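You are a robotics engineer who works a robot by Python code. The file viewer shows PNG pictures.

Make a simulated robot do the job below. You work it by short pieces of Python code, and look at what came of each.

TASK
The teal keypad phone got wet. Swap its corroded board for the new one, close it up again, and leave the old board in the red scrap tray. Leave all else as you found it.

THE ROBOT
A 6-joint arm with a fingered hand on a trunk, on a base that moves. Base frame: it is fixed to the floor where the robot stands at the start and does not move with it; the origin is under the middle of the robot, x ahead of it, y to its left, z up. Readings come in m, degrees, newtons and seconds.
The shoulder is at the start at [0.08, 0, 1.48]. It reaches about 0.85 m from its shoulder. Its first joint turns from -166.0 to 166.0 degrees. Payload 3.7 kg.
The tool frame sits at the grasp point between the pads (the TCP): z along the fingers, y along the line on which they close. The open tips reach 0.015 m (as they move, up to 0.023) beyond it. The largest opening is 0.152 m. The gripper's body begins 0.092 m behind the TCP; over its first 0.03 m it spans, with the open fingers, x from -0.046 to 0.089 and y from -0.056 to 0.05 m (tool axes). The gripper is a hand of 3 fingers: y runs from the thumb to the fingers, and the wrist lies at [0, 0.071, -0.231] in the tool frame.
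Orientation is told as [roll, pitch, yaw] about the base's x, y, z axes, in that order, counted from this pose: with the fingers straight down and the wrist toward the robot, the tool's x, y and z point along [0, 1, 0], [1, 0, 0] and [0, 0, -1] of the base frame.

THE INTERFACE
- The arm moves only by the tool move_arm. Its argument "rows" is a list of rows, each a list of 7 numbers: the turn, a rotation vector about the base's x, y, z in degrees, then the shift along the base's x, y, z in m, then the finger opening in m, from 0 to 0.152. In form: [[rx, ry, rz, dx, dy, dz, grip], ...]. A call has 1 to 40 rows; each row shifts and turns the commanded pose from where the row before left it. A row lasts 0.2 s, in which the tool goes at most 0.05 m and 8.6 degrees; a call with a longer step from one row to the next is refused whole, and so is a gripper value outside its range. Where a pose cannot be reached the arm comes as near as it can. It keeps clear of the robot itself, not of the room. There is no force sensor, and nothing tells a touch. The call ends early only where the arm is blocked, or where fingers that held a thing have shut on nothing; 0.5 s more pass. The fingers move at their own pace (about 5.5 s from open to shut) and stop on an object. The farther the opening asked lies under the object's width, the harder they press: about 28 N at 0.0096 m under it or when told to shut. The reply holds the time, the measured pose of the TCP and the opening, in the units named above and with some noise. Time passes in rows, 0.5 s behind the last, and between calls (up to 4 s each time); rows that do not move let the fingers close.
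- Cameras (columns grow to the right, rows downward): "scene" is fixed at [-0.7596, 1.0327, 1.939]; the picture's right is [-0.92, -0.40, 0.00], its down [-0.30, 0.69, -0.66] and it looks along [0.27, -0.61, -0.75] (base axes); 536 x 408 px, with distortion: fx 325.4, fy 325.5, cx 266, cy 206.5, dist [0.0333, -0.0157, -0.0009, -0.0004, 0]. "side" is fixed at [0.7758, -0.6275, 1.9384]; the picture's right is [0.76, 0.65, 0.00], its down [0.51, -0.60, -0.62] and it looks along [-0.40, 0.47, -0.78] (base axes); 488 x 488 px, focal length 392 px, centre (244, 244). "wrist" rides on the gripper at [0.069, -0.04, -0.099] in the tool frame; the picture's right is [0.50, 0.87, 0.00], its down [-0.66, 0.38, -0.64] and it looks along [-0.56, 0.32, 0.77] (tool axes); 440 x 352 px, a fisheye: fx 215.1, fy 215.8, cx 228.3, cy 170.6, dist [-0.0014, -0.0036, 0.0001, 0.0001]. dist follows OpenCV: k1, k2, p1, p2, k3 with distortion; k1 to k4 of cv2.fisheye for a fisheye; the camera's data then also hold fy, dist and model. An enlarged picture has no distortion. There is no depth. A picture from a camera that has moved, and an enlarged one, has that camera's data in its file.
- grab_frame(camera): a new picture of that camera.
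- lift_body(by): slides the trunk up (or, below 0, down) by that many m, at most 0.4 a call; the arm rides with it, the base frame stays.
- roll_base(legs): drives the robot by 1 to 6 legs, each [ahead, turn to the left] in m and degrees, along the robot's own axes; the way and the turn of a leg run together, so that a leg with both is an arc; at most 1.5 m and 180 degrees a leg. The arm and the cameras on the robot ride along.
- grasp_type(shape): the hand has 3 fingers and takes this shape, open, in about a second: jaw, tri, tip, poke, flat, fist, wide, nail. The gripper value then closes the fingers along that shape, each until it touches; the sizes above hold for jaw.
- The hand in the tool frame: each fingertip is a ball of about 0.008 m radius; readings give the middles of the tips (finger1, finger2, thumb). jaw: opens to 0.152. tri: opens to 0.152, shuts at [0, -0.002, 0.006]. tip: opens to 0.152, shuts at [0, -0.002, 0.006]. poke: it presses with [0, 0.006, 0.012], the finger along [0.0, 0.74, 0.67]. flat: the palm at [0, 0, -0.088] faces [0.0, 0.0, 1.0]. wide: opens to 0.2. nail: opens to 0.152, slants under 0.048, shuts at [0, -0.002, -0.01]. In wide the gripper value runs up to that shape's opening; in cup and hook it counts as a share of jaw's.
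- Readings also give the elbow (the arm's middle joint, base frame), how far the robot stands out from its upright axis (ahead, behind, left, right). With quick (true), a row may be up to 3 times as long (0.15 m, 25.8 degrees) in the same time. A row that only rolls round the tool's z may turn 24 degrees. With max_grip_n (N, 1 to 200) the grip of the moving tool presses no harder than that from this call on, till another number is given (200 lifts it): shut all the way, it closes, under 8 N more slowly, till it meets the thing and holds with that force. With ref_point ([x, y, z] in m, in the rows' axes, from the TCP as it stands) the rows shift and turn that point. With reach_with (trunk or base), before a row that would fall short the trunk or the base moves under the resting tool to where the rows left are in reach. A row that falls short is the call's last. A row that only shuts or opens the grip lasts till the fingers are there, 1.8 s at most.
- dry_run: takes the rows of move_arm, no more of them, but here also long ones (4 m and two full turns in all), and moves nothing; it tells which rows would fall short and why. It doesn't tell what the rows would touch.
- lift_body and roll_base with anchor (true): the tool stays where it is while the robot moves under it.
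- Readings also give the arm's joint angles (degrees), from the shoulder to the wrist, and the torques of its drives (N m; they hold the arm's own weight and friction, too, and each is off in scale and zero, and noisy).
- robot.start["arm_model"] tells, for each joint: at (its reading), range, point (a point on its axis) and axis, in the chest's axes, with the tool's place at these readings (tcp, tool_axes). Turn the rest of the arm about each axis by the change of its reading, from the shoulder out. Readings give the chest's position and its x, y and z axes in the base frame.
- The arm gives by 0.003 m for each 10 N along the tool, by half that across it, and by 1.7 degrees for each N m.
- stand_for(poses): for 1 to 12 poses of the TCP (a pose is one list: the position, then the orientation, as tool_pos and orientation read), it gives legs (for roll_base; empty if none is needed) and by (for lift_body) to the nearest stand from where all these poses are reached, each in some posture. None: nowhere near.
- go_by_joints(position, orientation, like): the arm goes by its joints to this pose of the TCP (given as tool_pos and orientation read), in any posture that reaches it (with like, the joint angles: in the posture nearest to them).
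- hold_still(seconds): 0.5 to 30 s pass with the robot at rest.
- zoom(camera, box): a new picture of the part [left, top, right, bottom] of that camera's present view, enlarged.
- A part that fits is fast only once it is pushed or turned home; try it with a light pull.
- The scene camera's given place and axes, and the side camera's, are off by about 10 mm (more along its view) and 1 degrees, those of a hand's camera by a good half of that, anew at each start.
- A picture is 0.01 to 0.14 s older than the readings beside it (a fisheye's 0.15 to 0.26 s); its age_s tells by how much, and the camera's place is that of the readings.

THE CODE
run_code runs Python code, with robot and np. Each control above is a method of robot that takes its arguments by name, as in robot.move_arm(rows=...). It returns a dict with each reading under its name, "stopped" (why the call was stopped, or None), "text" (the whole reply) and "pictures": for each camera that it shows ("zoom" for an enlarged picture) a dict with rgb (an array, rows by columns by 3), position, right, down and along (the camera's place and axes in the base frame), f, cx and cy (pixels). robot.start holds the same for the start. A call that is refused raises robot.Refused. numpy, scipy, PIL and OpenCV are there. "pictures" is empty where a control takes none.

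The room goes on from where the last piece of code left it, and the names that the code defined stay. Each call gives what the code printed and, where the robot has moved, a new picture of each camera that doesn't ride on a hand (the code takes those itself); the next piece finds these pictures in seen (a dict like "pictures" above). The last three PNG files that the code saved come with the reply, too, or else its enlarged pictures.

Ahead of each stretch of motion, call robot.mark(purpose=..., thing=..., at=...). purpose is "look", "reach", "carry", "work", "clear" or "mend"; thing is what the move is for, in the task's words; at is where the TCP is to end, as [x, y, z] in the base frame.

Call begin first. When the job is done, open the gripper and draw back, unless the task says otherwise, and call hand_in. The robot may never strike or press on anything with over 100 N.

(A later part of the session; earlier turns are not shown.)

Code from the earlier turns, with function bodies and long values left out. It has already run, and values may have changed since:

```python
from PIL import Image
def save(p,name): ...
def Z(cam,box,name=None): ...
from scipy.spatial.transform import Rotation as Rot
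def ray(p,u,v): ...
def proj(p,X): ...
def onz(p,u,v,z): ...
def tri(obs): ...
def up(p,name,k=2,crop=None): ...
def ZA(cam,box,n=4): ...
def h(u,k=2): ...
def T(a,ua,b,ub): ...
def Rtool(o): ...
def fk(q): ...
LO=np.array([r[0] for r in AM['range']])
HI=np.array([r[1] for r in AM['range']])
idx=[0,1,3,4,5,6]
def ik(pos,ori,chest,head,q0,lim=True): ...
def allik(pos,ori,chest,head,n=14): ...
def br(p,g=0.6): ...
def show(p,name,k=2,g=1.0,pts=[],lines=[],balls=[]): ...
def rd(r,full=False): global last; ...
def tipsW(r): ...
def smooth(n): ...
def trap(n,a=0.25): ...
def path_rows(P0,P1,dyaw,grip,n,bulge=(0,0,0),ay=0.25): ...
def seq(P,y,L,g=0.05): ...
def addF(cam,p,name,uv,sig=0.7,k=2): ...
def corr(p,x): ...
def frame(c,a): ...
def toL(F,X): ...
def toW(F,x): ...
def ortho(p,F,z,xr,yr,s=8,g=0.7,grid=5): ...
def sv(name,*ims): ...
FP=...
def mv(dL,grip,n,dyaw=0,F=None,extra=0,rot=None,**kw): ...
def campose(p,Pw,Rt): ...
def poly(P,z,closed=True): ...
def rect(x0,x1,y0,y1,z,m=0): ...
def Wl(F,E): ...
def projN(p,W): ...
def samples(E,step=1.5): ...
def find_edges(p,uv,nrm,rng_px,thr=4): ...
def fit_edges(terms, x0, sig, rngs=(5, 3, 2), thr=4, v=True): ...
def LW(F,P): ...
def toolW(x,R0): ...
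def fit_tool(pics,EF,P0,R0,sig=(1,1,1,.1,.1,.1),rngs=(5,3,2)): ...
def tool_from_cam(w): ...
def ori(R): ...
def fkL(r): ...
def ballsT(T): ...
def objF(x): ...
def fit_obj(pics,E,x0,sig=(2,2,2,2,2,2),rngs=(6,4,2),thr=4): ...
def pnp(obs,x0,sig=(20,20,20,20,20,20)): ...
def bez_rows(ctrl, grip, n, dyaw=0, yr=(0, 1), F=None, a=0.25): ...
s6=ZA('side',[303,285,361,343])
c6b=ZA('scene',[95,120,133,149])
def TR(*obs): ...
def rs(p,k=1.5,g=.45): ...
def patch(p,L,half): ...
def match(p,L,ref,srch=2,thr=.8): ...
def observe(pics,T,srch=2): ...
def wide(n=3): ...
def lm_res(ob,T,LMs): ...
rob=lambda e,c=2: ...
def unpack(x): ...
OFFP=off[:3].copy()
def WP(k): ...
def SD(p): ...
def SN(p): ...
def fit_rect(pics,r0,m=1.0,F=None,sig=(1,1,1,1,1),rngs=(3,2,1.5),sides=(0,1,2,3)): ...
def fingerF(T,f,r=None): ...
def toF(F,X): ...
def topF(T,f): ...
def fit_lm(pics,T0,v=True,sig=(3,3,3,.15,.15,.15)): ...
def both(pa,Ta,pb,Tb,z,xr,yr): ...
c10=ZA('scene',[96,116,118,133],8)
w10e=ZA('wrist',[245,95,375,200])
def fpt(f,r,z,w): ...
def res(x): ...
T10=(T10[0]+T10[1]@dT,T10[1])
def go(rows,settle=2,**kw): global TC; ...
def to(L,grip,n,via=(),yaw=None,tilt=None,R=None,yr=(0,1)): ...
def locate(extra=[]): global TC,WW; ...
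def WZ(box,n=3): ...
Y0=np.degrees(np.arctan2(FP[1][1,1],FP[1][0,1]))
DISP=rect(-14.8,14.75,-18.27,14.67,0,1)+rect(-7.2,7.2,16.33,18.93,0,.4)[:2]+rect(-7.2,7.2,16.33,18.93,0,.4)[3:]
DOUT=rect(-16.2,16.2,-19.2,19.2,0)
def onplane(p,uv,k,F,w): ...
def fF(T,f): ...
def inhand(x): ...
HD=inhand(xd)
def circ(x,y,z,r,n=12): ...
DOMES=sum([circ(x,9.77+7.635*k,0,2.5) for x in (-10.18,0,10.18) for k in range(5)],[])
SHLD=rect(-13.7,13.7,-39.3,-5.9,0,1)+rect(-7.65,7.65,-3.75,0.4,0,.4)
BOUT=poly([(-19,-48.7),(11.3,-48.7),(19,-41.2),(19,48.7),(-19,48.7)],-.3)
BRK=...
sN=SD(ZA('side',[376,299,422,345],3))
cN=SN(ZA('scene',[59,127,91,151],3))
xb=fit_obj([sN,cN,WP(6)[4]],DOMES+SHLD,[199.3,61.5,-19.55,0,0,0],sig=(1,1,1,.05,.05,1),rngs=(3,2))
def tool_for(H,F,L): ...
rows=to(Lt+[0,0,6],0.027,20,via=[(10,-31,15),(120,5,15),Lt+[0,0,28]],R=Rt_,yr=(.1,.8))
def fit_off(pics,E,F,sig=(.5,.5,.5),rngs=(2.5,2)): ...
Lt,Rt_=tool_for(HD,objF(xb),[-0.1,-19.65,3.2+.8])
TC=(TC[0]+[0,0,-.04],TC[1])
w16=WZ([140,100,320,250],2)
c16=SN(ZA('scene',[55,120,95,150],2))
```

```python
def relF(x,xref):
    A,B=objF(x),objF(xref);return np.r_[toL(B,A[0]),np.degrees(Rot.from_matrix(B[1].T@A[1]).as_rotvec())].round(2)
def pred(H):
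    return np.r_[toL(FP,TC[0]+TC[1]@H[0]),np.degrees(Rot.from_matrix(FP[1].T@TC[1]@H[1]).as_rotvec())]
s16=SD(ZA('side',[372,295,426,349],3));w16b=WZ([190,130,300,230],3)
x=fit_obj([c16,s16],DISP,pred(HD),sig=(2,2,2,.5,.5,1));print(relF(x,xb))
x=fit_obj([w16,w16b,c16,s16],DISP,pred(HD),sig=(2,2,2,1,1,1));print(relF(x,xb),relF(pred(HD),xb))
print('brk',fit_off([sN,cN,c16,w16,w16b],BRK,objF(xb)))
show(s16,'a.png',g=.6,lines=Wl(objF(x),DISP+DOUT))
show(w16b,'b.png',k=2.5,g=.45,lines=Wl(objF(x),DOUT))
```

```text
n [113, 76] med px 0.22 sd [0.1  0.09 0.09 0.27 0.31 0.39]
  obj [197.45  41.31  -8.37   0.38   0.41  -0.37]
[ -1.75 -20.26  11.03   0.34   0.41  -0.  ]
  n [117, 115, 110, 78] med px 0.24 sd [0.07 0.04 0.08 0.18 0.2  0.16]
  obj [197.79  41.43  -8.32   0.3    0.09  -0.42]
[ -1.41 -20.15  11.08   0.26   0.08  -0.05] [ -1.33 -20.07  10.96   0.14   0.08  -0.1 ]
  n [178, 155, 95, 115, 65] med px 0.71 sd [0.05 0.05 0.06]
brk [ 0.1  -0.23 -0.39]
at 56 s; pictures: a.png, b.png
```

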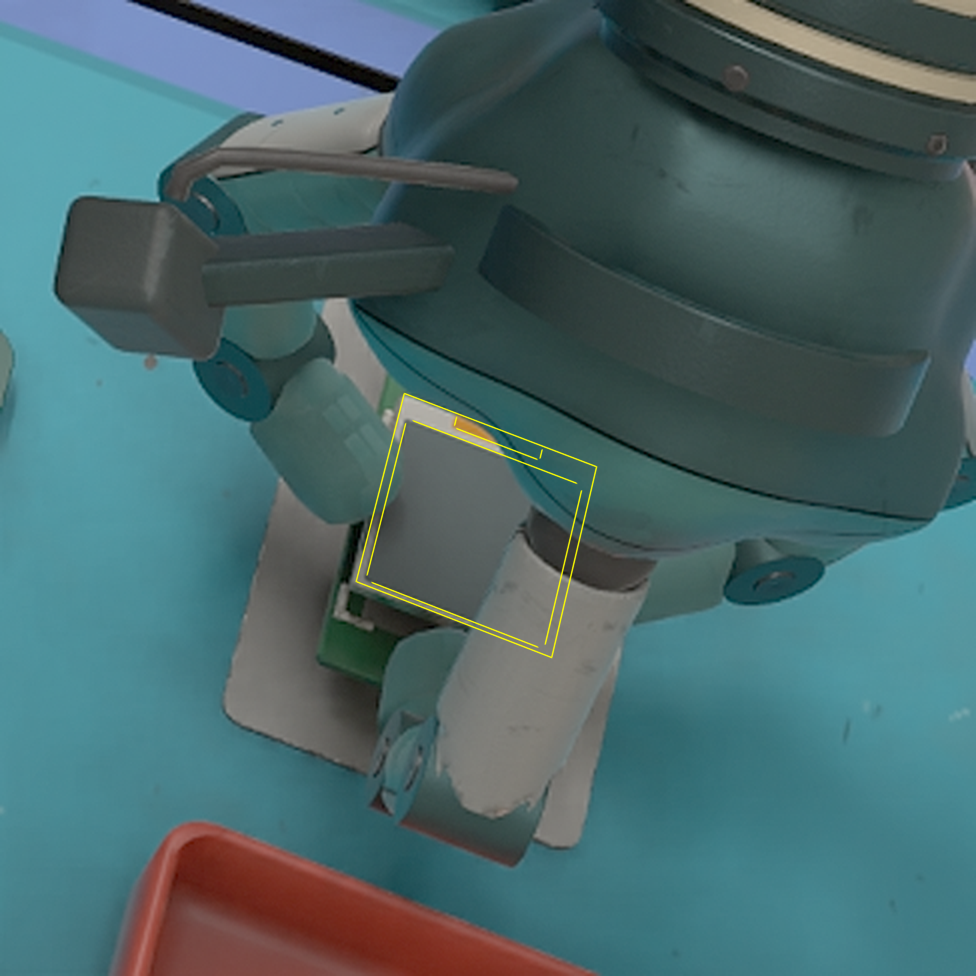

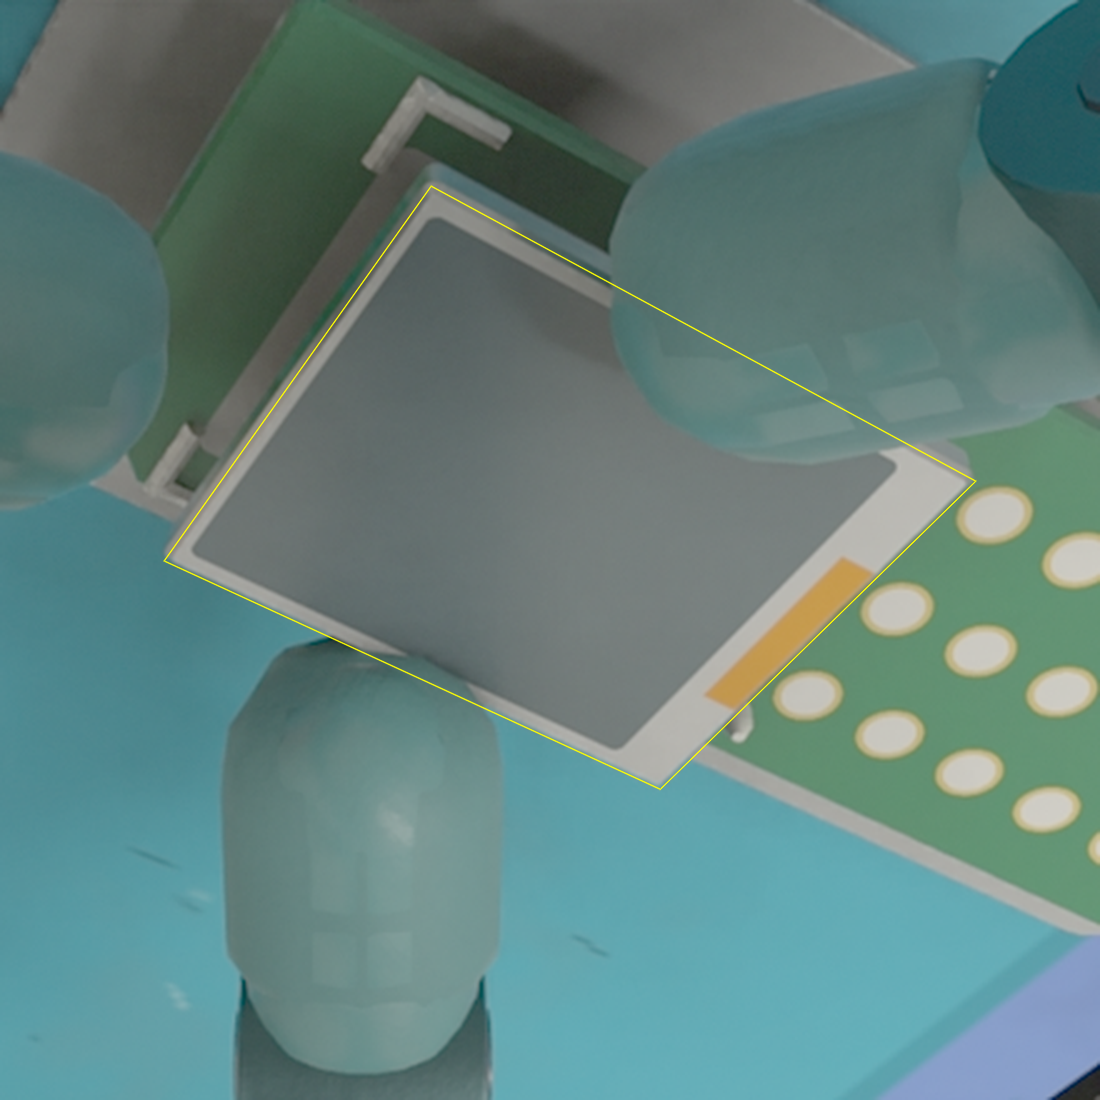

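```python
def nudge(d,grip,n=2,dyaw=0,about=None,settle=2,rot=None,**kw):
    d=np.array(d,float);rv=np.array([0,0,dyaw],float) if rot is None else np.array(rot,float)
    if about is not None:
        a=np.array(about)-toL(FP,TC[0]);d=d+a-Rot.from_rotvec(np.radians(rv)).apply(a)
    s=np.diff(trap(n)) if n>2 else np.ones(n)/n
    return go([[*map(float,FP[1]@rv*k),*map(float,FP[1]@d/1000*k),grip] for k in s],settle=settle,**kw)
nudge([1.5,0.55,-5.3],0.027,3)
def meas_disp():
    global w17,w17b,c17,s17
    locate();w17=WZ([140,100,320,250],2);w17b=WZ([190,130,300,230],2);c17=SN(ZA('scene',[55,120,95,150],2));s17=SD(ZA('side',[372,295,426,349],2))
    b=fit_obj([w17,w17b,c17],DOMES,xb,sig=(1,1,.2,.1,.1,1),rngs=(4,2))
    x=fit_obj([w17,w17b,c17,s17],DISP,pred(HD),sig=(2,2,2,1,1,1));print('rel',relF(x,b));return x,b
x,b=meas_disp()
show(w17b,'a.png',k=2,g=.45)
```

```text
t 57.3 pos [0.7775, 0.078, 0.8353] [0.2, 3.4, 106.6] grip 0.0327 tips [[0.0217, 0.0132, -0.01], [-0.0223, 0.0135, -0.0096], [0.0002, -0.0226, -0.0111]] 
 q [-59.1, 30.6, 0.0, 43.8, -40.6, -91.1, -66.1] tq [0.51, 11.93, 0.23, 3.53, -0.52, -0.29, -0.15] chest [0.3153, -0.0661, 1.4397]
  lm 10 tool [199.86  27.94 -19.66  -0.24  -0.12   0.  ] d [ 0.32  0.62 -0.48] ori [  0.11   3.03 106.42] cost 3.4 sd [0.08 0.09 0.13 0.1  0.09 0.06]
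  n [171, 93, 180] med px 0.25 sd [0.08 0.05 0.06 0.09 0.09 0.17]
  obj [199.45  61.63 -19.38   0.01  -0.01  -0.15]
  n [117, 114, 103, 75] med px 0.25 sd [0.07 0.04 0.09 0.2  0.19 0.16]
  obj [199.76  42.73 -14.39   0.21  -0.04  -0.41]
rel [  0.37 -18.9    4.99   0.2   -0.03  -0.26]
at 57 s; pictures: scene, side, a.png
```

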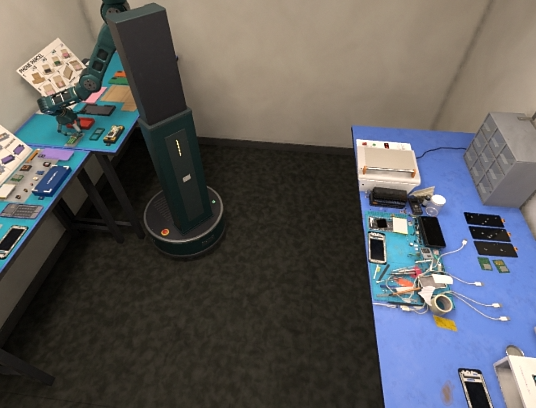

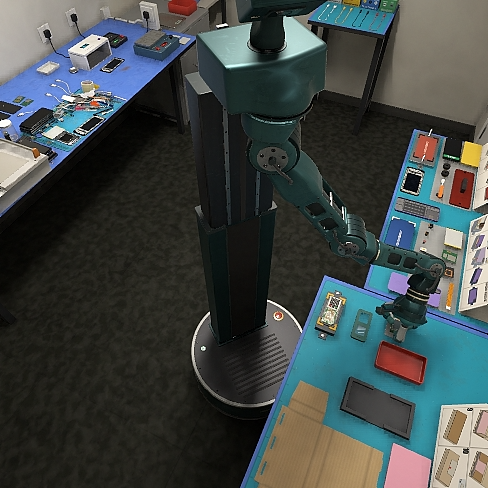

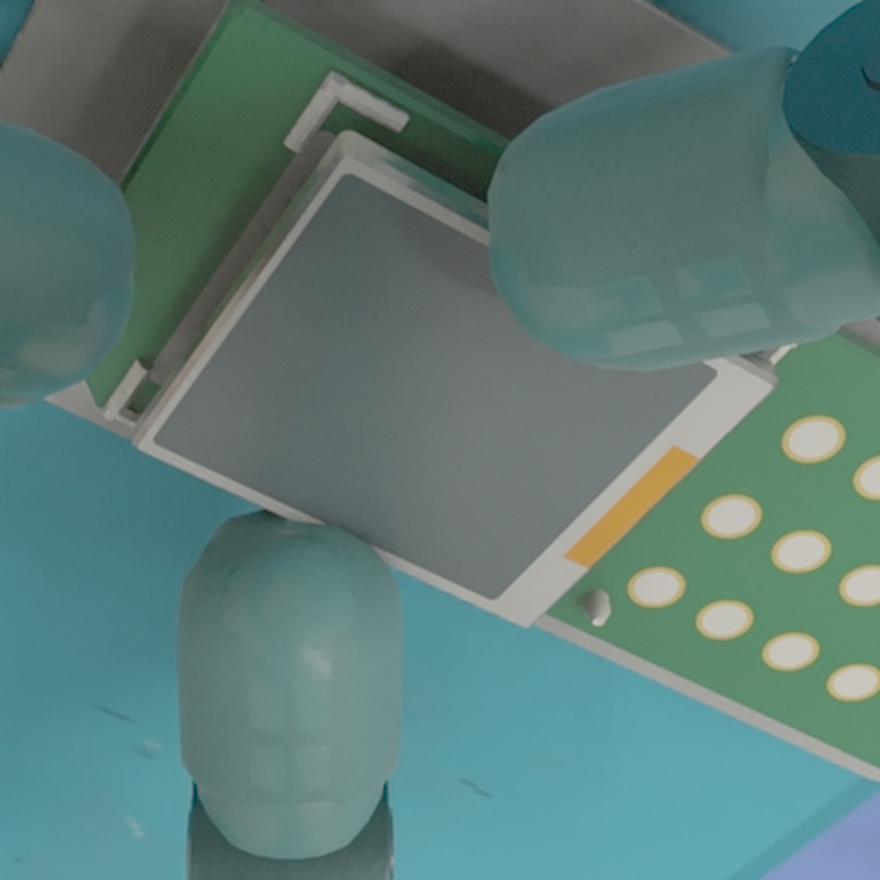

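```python
nudge([-0.35,-0.7,-0.9],0.027,2)
x,b=meas_disp()
sv('a.png',rs(w17b,1.8),rs(s17,1.8*440/488));show(c17,'b.png',g=.55)
```

```text
t 58.3 pos [0.7777, 0.0759, 0.833] [0.2, 3.4, 106.6] grip 0.0327 tips [[0.0217, 0.0132, -0.01], [-0.0223, 0.0135, -0.0096], [0.0002, -0.0226, -0.0111]] 
 q [-59.1, 30.4, 0.0, 44.0, -40.6, -91.0, -66.2] tq [0.47, 12.1, 0.33, 3.84, -0.54, -0.31, -0.14] chest [0.3155, -0.066, 1.4397]
  lm 10 tool [198.61  26.82 -20.51  -0.05   0.03   0.01] d [-0.9  -0.42  0.05] ori [  0.14   3.08 106.43] cost 1.5 sd [0.08 0.09 0.13 0.1  0.09 0.06]
  n [171, 93, 180] med px 0.25 sd [0.08 0.05 0.06 0.09 0.09 0.17]
  obj [199.43  61.63 -19.38   0.01  -0.01  -0.15]
  n [116, 115, 105, 72] med px 0.25 sd [0.07 0.04 0.09 0.2  0.19 0.16]
  obj [198.74  41.74 -15.54   0.39  -0.15  -0.37]
rel [ -0.64 -19.89   3.84   0.38  -0.14  -0.22]
at 58 s; pictures: scene, side, a.png, b.png
```

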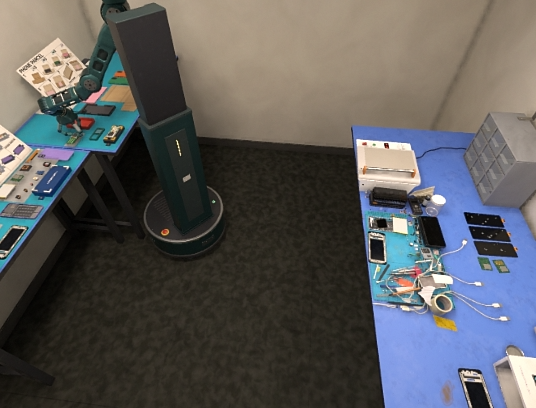

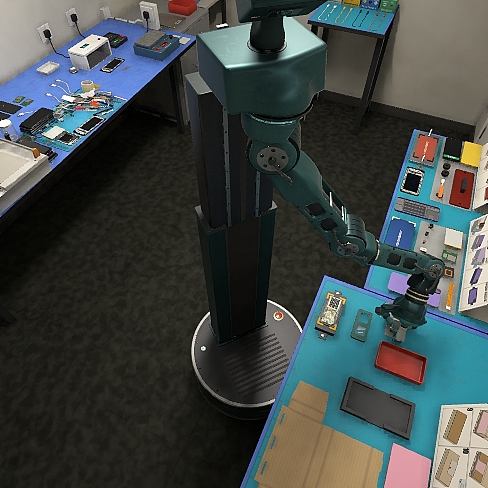

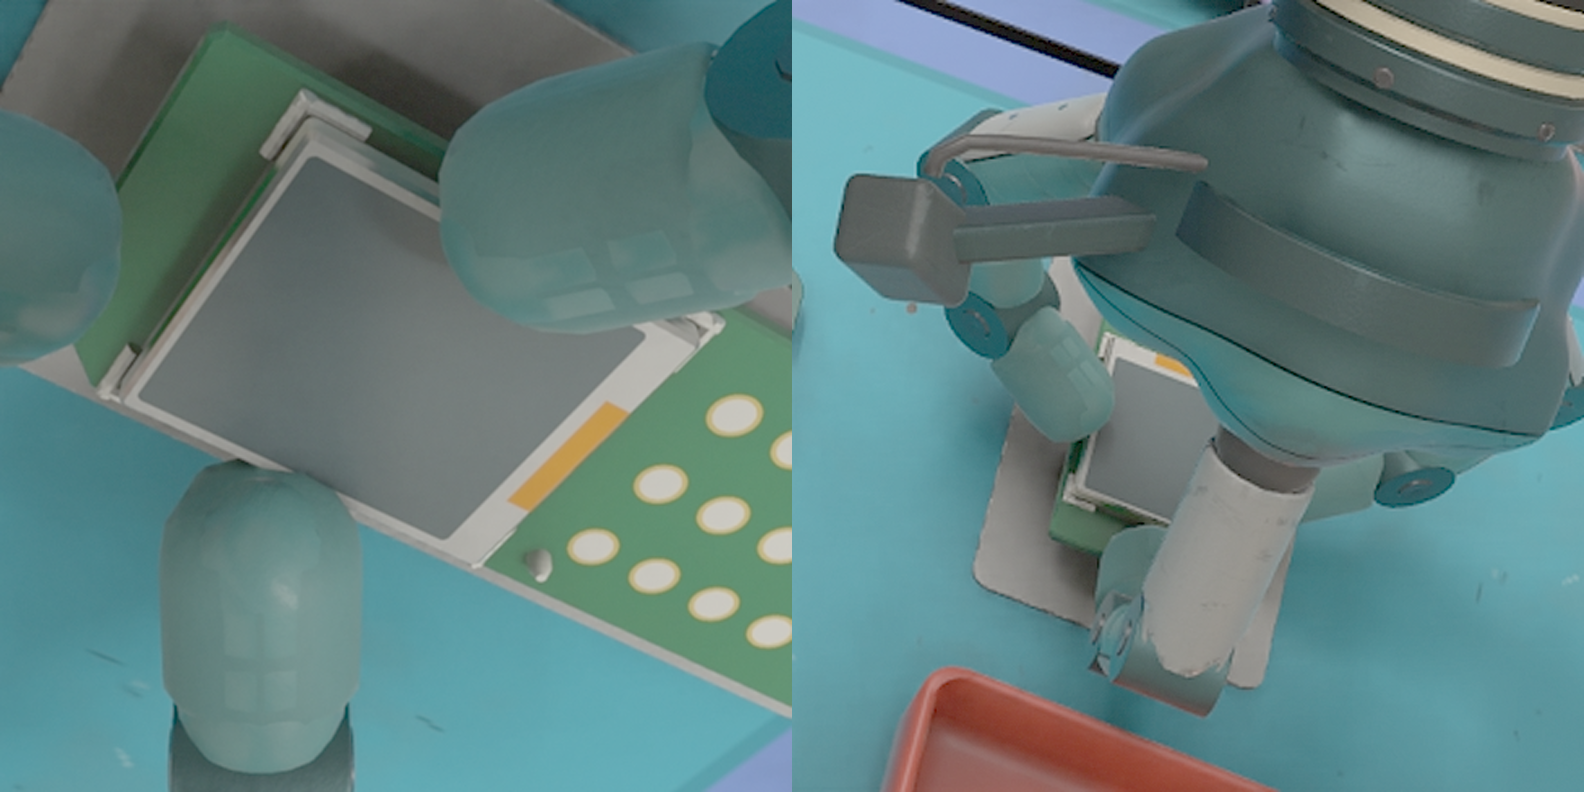

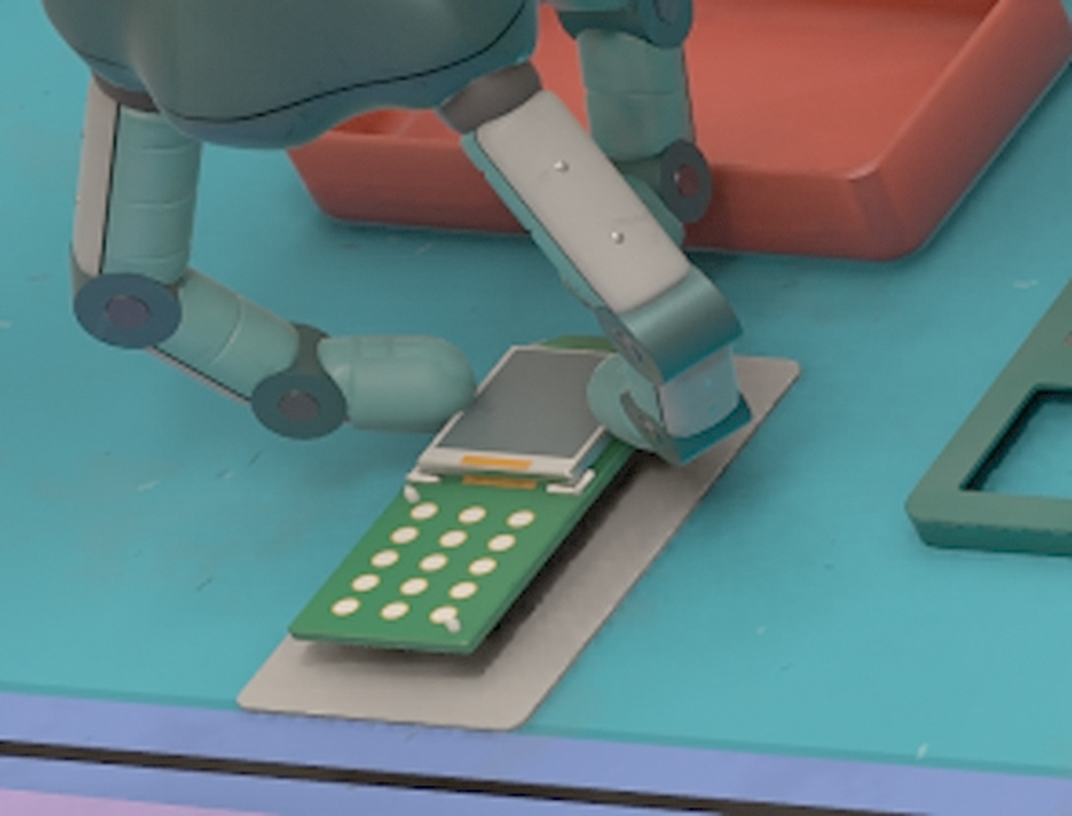

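```python
robot.mark(purpose='clear',thing="phone's display",at=(TC[0]+[0,0,.02]).tolist())
go([[0,0,0,0,0,0,0.043]],settle=1)
x,b=meas_disp()
sv('a.png',rs(w17b,1.8),rs(s17,1.8*440/488));show(c17,'b.png',g=.55)
sP=SD(ZA('side',[303,285,361,343],3));show(sP,'c.png',g=.6)
```

```text
t 59.4 pos [0.7774, 0.0756, 0.833] [0.3, 3.4, 106.6] grip 0.0428 tips [[0.0259, 0.0154, -0.0102], [-0.0253, 0.016, -0.0095], [0.0, -0.0306, -0.01]] 
 q [-59.0, 30.4, 0.0, 44.0, -40.6, -91.0, -66.2] tq [0.37, 12.73, 0.14, 3.6, -0.51, -0.23, -0.11] chest [0.3154, -0.0661, 1.4397]
  lm 11 tool [198.67  26.87 -20.52  -0.05   0.01  -0.01] d [ 0.06  0.05 -0.01] ori [  0.15   3.13 106.42] cost 4.2 sd [0.07 0.08 0.1  0.09 0.08 0.05]
  n [171, 93, 180] med px 0.25 sd [0.08 0.05 0.06 0.09 0.09 0.17]
  obj [199.46  61.61 -19.39  -0.    -0.01  -0.16]
  n [127, 122, 107, 86] med px 0.19 sd [0.06 0.04 0.08 0.19 0.18 0.15]
  obj [198.93  41.73 -16.39   0.05  -0.05  -0.2 ]
rel [ -0.48 -19.89   3.     0.05  -0.04  -0.04]
at 59 s; pictures: scene, side, a.png, b.png, c.png
```

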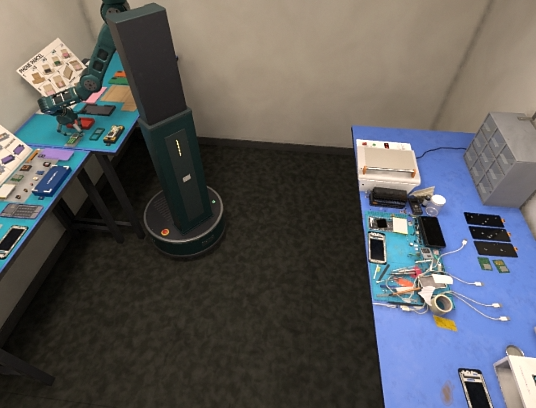

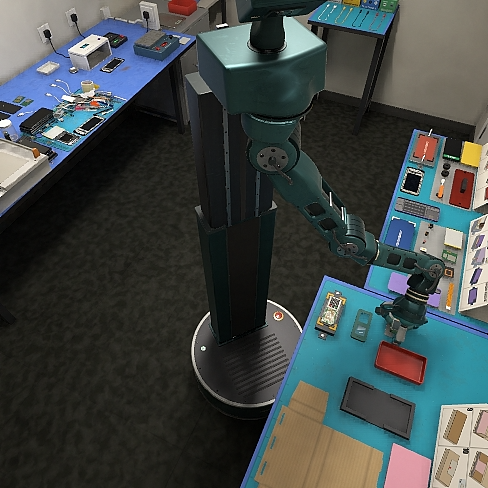

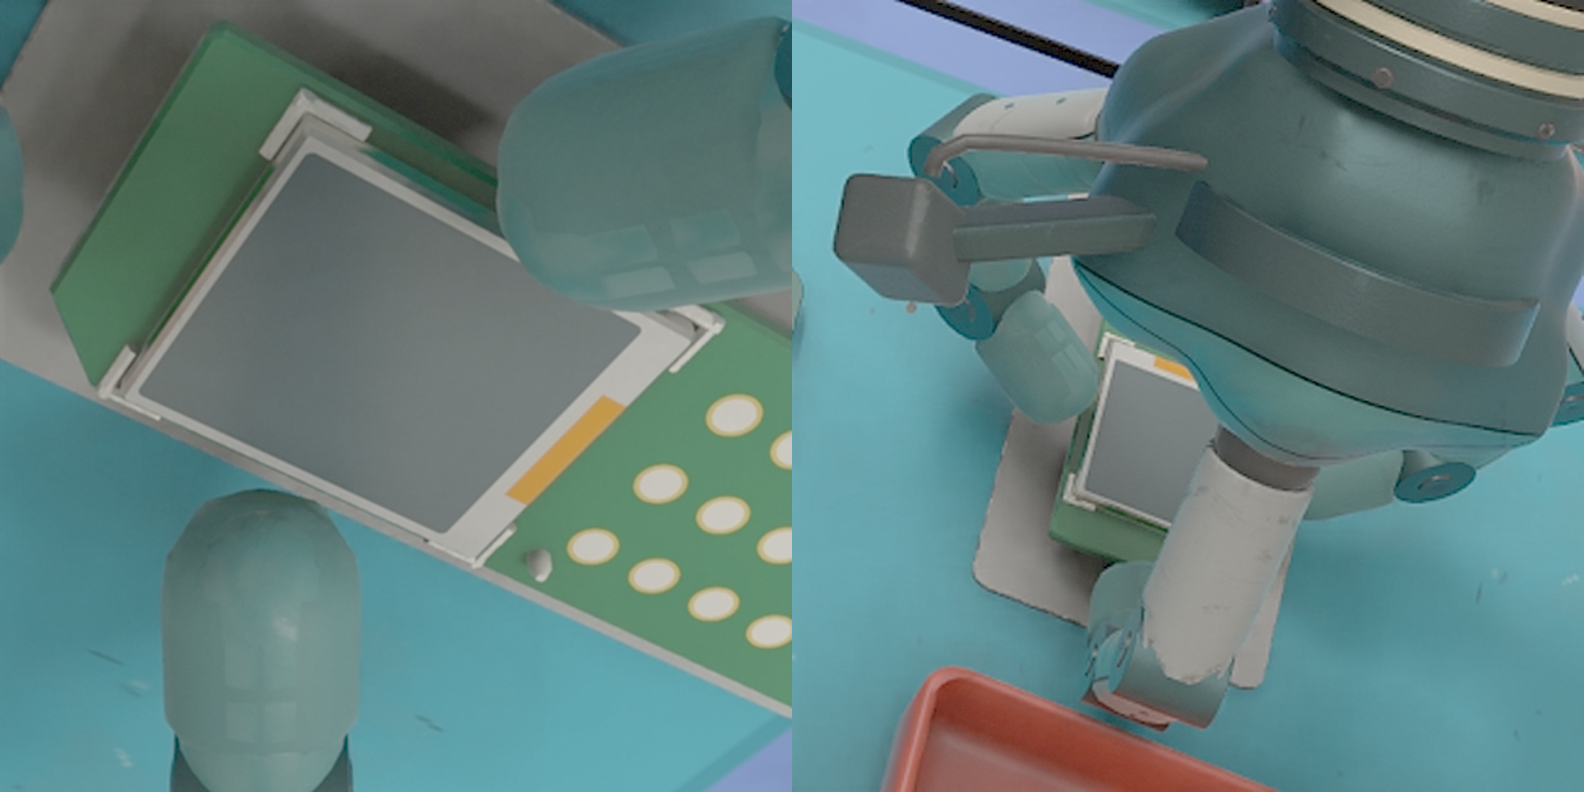

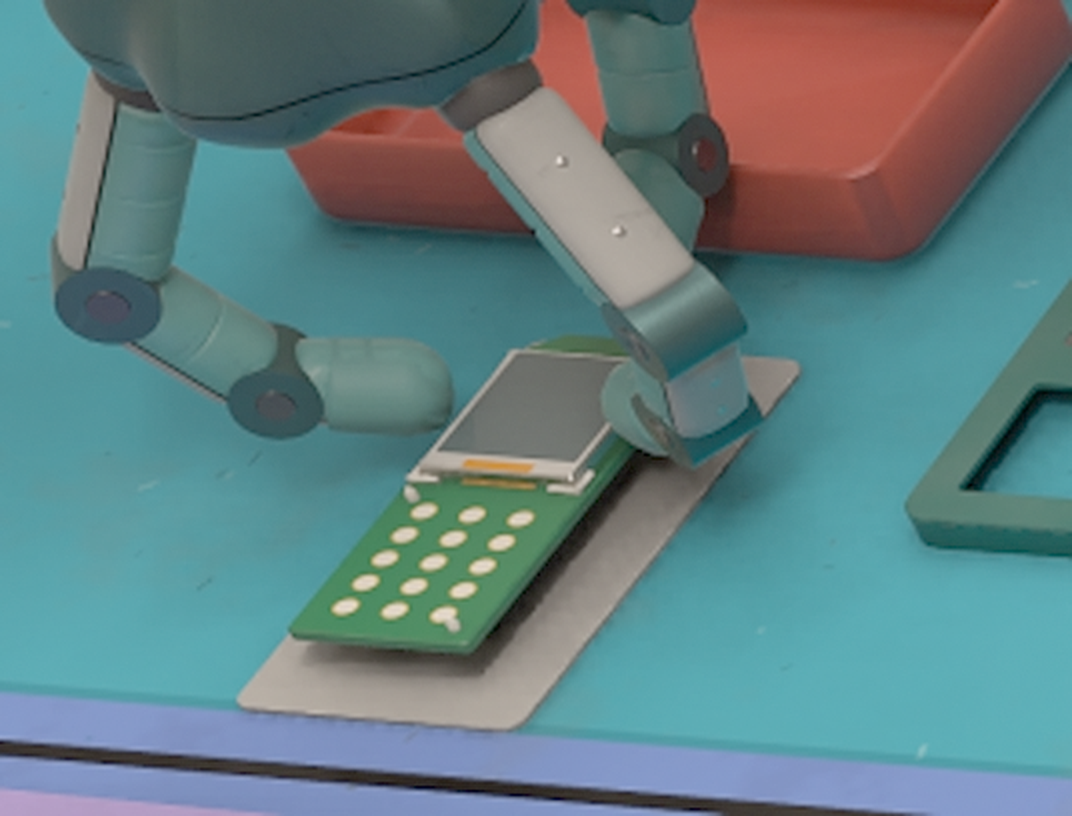

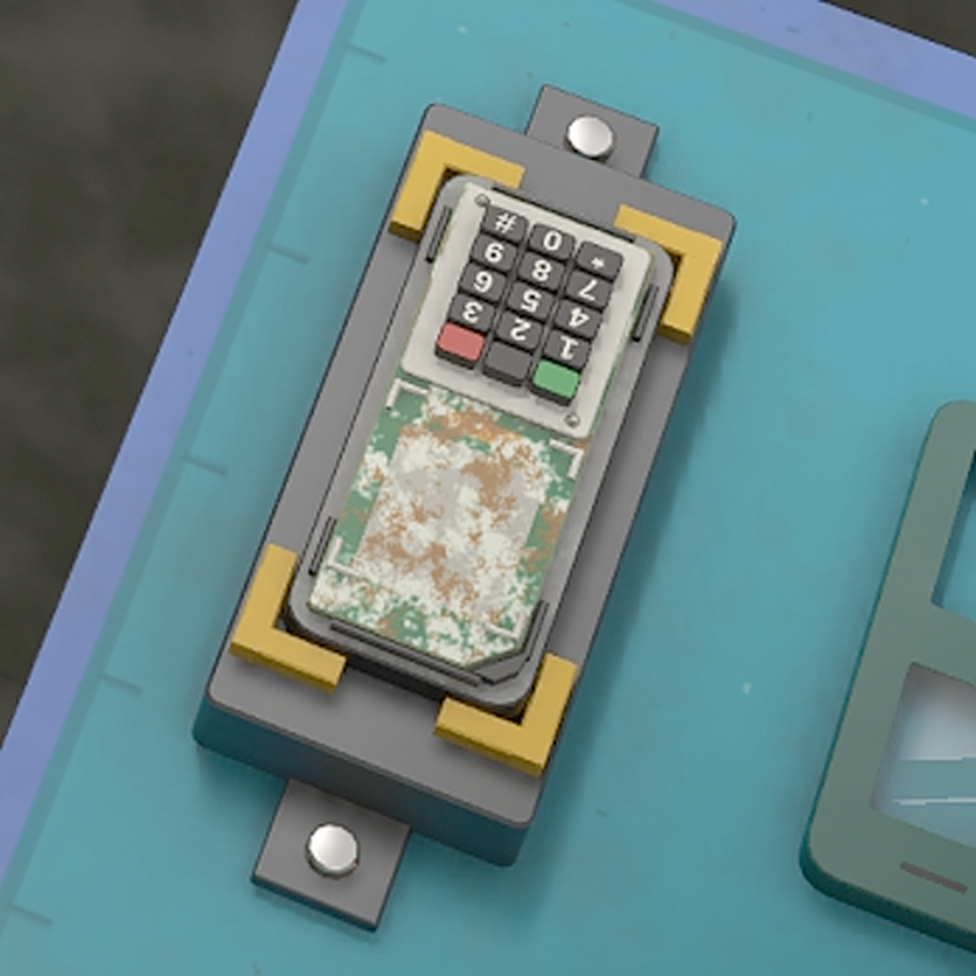

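```python
xb=b.copy();xdn=x.copy()
Vk=WP(6)[:3]+WP(8)[:3]+[campose(w10e,*T10),SD(s6),SN(c6b),SN(c10)]
rr_=[fit_rect(Vk,(x0-3.9,x0+3.9,8.8+7.03*k,14.45+7.03*k,.75),m=1,sig=(.4,.4,.4,.4,.1)) for x0 in (-8.9,0.25,9.4) for k in (0,2,4)]
print(np.array(rr_))
FM=objF([0.25,25.55,-4.65,0,0,0])
for c in [(14.3,-19.3),(-14.3,19.3)]: print('hole',c,fit_off(Vk,circ(*c,1.5,1.35),FM))
w17c=WZ([240,180,300,230],3);w17d=WZ([290,165,350,215],3)
PINS=[(14.3,6.1),(-14.3,44.3)]
def pinL(F): return [[toW(F,[*c,0]),toW(F,[*c,3])] for c in PINS]+Wl(F,sum([circ(*c,0,1.1) for c in PINS],[]))
for p,n in ((w17c,'1.png'),(w17d,'2.png')): show(p,'/tmp/'+n,k=1.6,g=.55,lines=pinL(objF(xb)))
sv('a.png',*[np.array(Image.open('/tmp/'+n)) for n in ('1.png','2.png')])
sv('b.png',*[ortho(p,objF(xb),0,(int(c[0])-6,int(c[0])+6),(int(c[1])-6,int(c[1])+6),30,grid=1) for c in PINS for p in (sN,cN)])
sv('c.png',*[ortho(p,FM,1.5,(int(c[0])-6,int(c[0])+6),(int(c[1])-6,int(c[1])+6),30,grid=1) for c in [(14.3,-19.3),(-14.3,19.3)] for p in (Vk[5],Vk[6])])
```

```text
[[-12.86  -4.94   8.82  14.51   0.68]
 [-12.84  -4.95  22.85  28.43   0.62]
 [-12.92  -4.92  36.82  42.28   0.55]
 [ -3.47   4.1    8.82  14.45   0.73]
 [ -3.44   4.12  22.9   28.36   0.7 ]
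 [ -3.74   4.12  36.76  42.14   0.67]
 [  5.58  13.25   8.81  14.52   0.72]
 [  5.49  13.61  23.11  28.7    0.52]
 [  5.32  13.61  37.02  42.2    0.54]]
  n [0, 12, 12, 12, 12, 12, 12, 12, 8, 7] med px 0.28 sd [0.07 0.12 0.14]
hole (14.3, -19.3) [0.19 0.24 0.44]
  n [0, 0, 0, 9, 0, 9, 12, 11, 10, 10] med px 0.23 sd [0.1  0.14 0.14]
hole (-14.3, 19.3) [-0.   -0.3   0.21]
at 59 s; pictures: a.png, b.png, c.png
```

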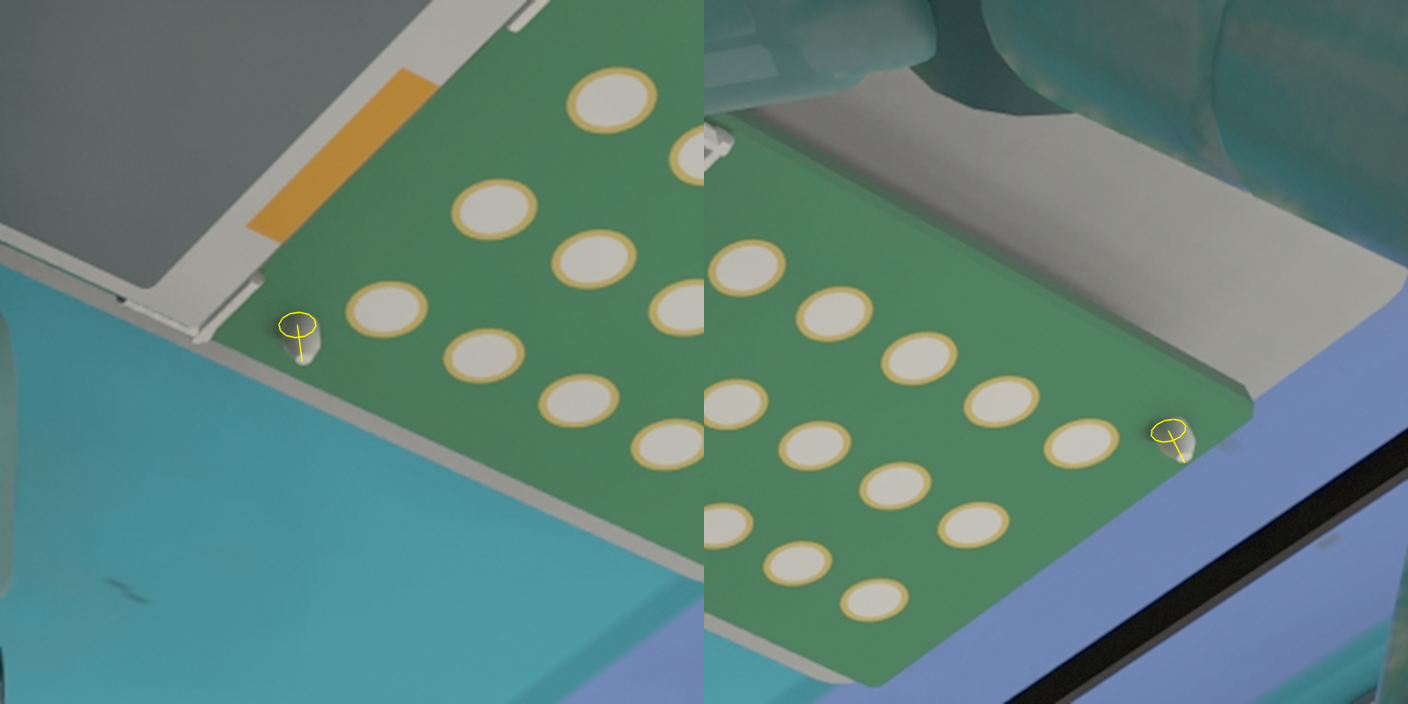

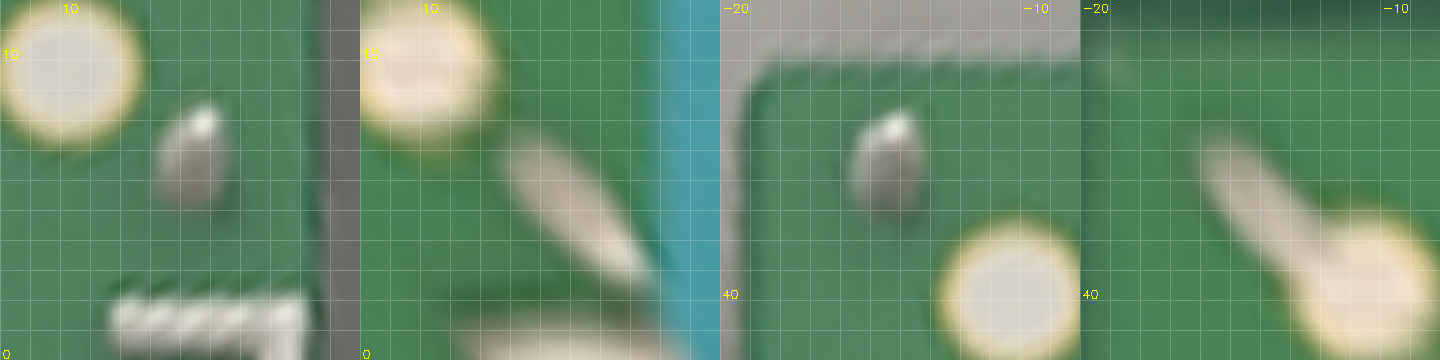

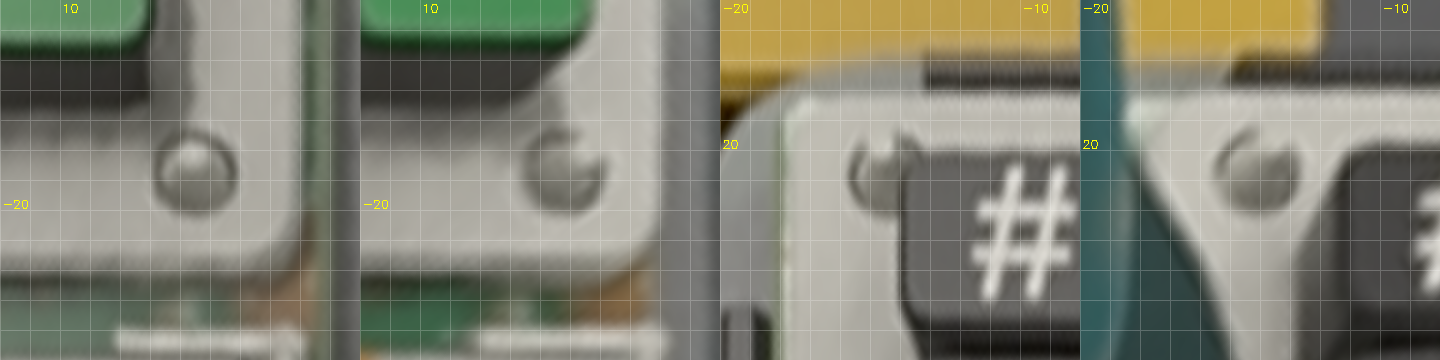

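```python
KEYS=sum([rect(x-3.88,x+3.88,y-2.8,y+2.8,5.35,1) for x in (-9.17,0,9.17) for y in np.arange(-2,3)*6.97],[])
KRG=rect(-13.1,-5.2,-16.74,-11.05,5.37,1)+rect(5.3,13.0,-16.74,-11.05,5.37,1)
MOUT=rect(-18,18,-22,22,1.5,2.5);HOLES=circ(14.45,-19,1.6,1.38)+circ(-14.45,19,1.6,1.38)
MAT=KEYS+KRG+MOUT+HOLES
cP=SN(ZA('scene',[95,120,133,149],3))
xm=fit_obj([sP,cP],MAT,[0,25.6,-4.65,0,0,0],sig=(1,1,.2,.1,.1,1),rngs=(3,2))
def Rl(yaw,tx=0,ty=0): return Rot.from_rotvec(FP[1]@np.radians([tx,ty,0])).as_matrix()@Rtool([0,0,yaw])
Rm=Rl(Y0+xm[5],-6)
Lm=np.array([xm[0],xm[1],-2.5])-FP[1].T@Rm@np.array([0,13.5,-2.0]);print(Lm)
c=toL(FP,TC[0])
rows=to(Lm+[0,0,5],[0.043]*4+[0.036]*12,16,via=[c+[0,1,28],(100,18,10),Lm+[5,0,16]],R=Rm,yr=(.15,.85))
d=robot.dry_run(rows=rows)['text'];print(d)
if d.startswith('every'):
    robot.mark(purpose='reach',thing="phone's key mat",at=toW(FP,Lm).tolist())
    go(rows);locate()
    w18=WZ([140,100,320,250],2);show(w18,'a.png',k=2.5,g=.55,lines=Wl(objF(xm),MAT))
```

```text
n [426, 371] med px 0.3 sd [0.05 0.05 0.05 0.09 0.09 0.17]
  obj [-0.05 25.58 -4.83  0.02 -0.02 -0.26]
[-0.1072 11.9426 -3.0779]
every row is in reach
fingertips at the last pose, as now bent (base frame): [[0.562, 0.014, 0.864], [0.612, 0.028, 0.864], [0.599, -0.022, 0.869]]
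t 63.1 pos [0.5926, 0.0056, 0.8551] [-0.1, 6.1, 106.3] grip 0.0353 tips [[0.0217, 0.0117, -0.0098], [-0.0222, 0.0125, -0.0108], [0.0002, -0.0265, -0.0103]] 
 q [-72.0, -6.1, 0.0, 99.6, -42.4, -114.8, -69.0] tq [0.66, 3.91, 0.2, 3.75, -0.52, -0.21, -0.14] chest [0.3152, -0.0663, 1.4397]
  lm 8 tool [ 1.53 11.15  2.24  0.1  -0.22 -0.07] d [ 1.63 -0.8   0.32] ori [ -0.25   5.9  106.01] cost 2.4 sd [0.06 0.08 0.11 0.06 0.06 0.03]
at 63 s; pictures: scene, side, a.png
```

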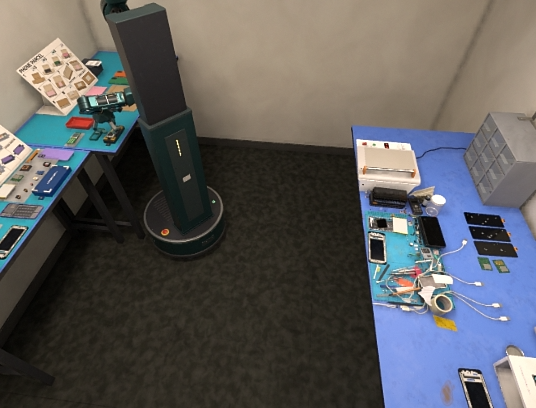

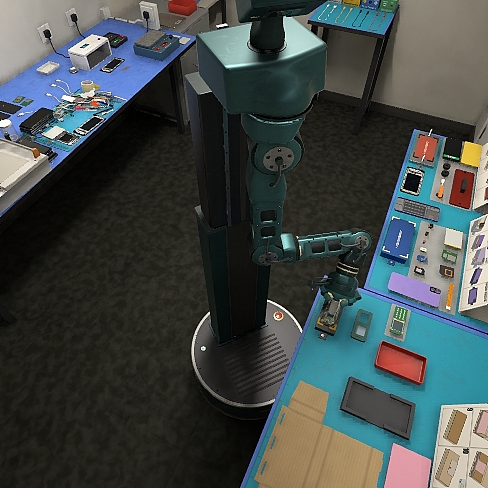

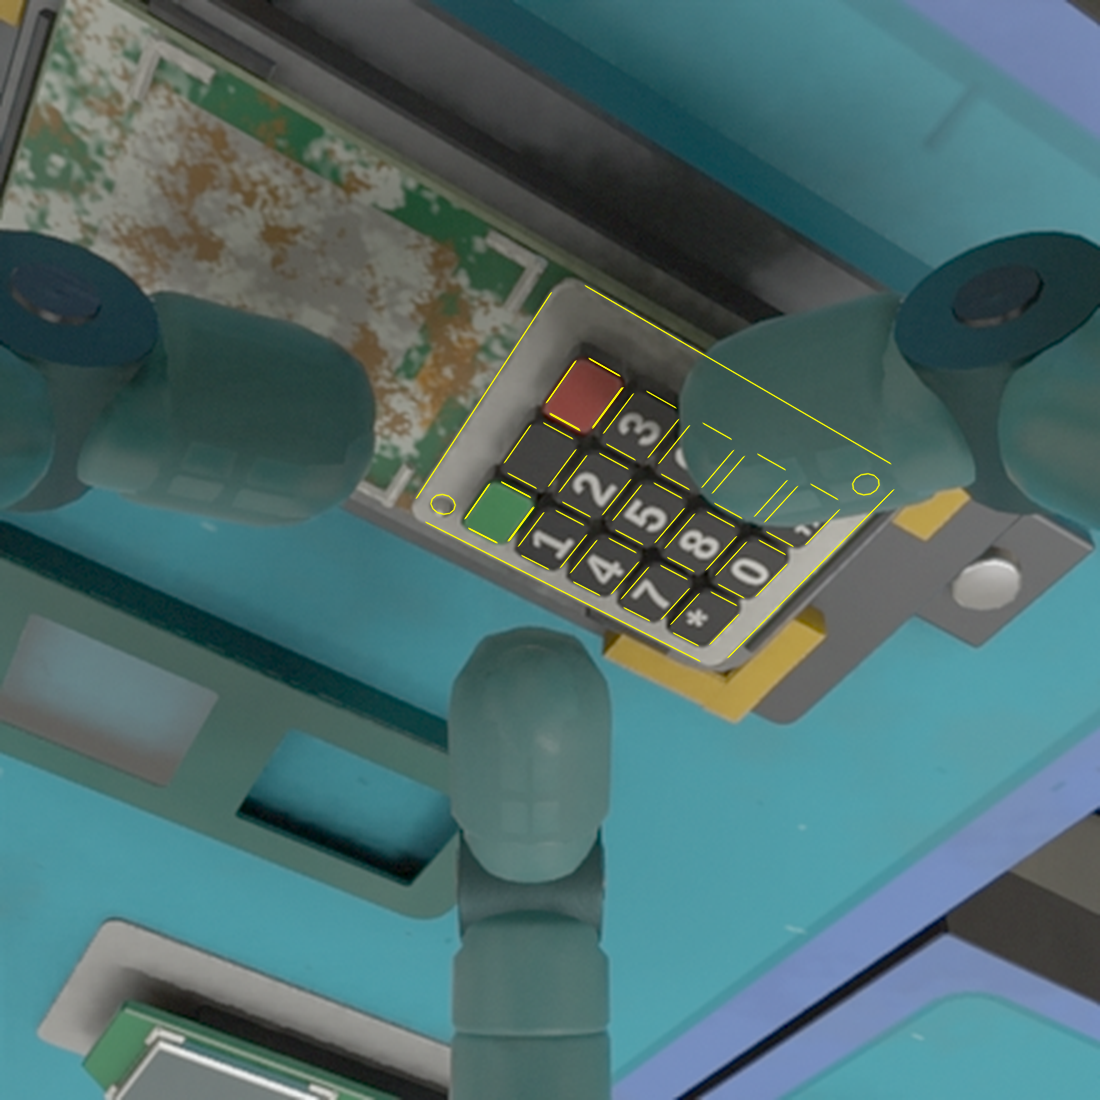

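```python
Lm[2]-=0.2
go(to(Lm,0.036,3));locate()
w18=WZ([140,100,320,250],2);c18=SN(ZA('scene',[95,120,133,149],2))
x=fit_obj([w18,c18],MAT,xm,sig=(1,1,.5,.3,.3,1),rngs=(3,2))
show(w18,'a.png',k=2,g=.55);show(c18,'b.png',g=.55)
```

```text
t 64.2 pos [0.588, 0.0068, 0.8507] [-0.1, 6.1, 106.3] grip 0.0353 tips [[0.0217, 0.0117, -0.0098], [-0.0222, 0.0125, -0.0108], [0.0002, -0.0265, -0.0103]] 
 q [-72.6, -6.2, 0.0, 98.6, -41.9, -114.4, -67.7] tq [0.76, 3.93, 0.19, 3.69, -0.47, -0.21, -0.13] chest [0.3153, -0.0662, 1.4397]
  lm 8 tool [-0.81 12.64 -2.89  0.04 -0.02 -0.01] d [-0.7   0.7   0.39] ori [ -0.26   5.86 105.99] cost 0.6 sd [0.06 0.07 0.1  0.06 0.07 0.03]
  n [359, 339] med px 0.48 sd [0.07 0.04 0.07 0.17 0.18 0.18]
  obj [ 0.11 25.54 -4.81  0.06  0.01 -0.29]
at 64 s; pictures: scene, side, a.png, b.png
```

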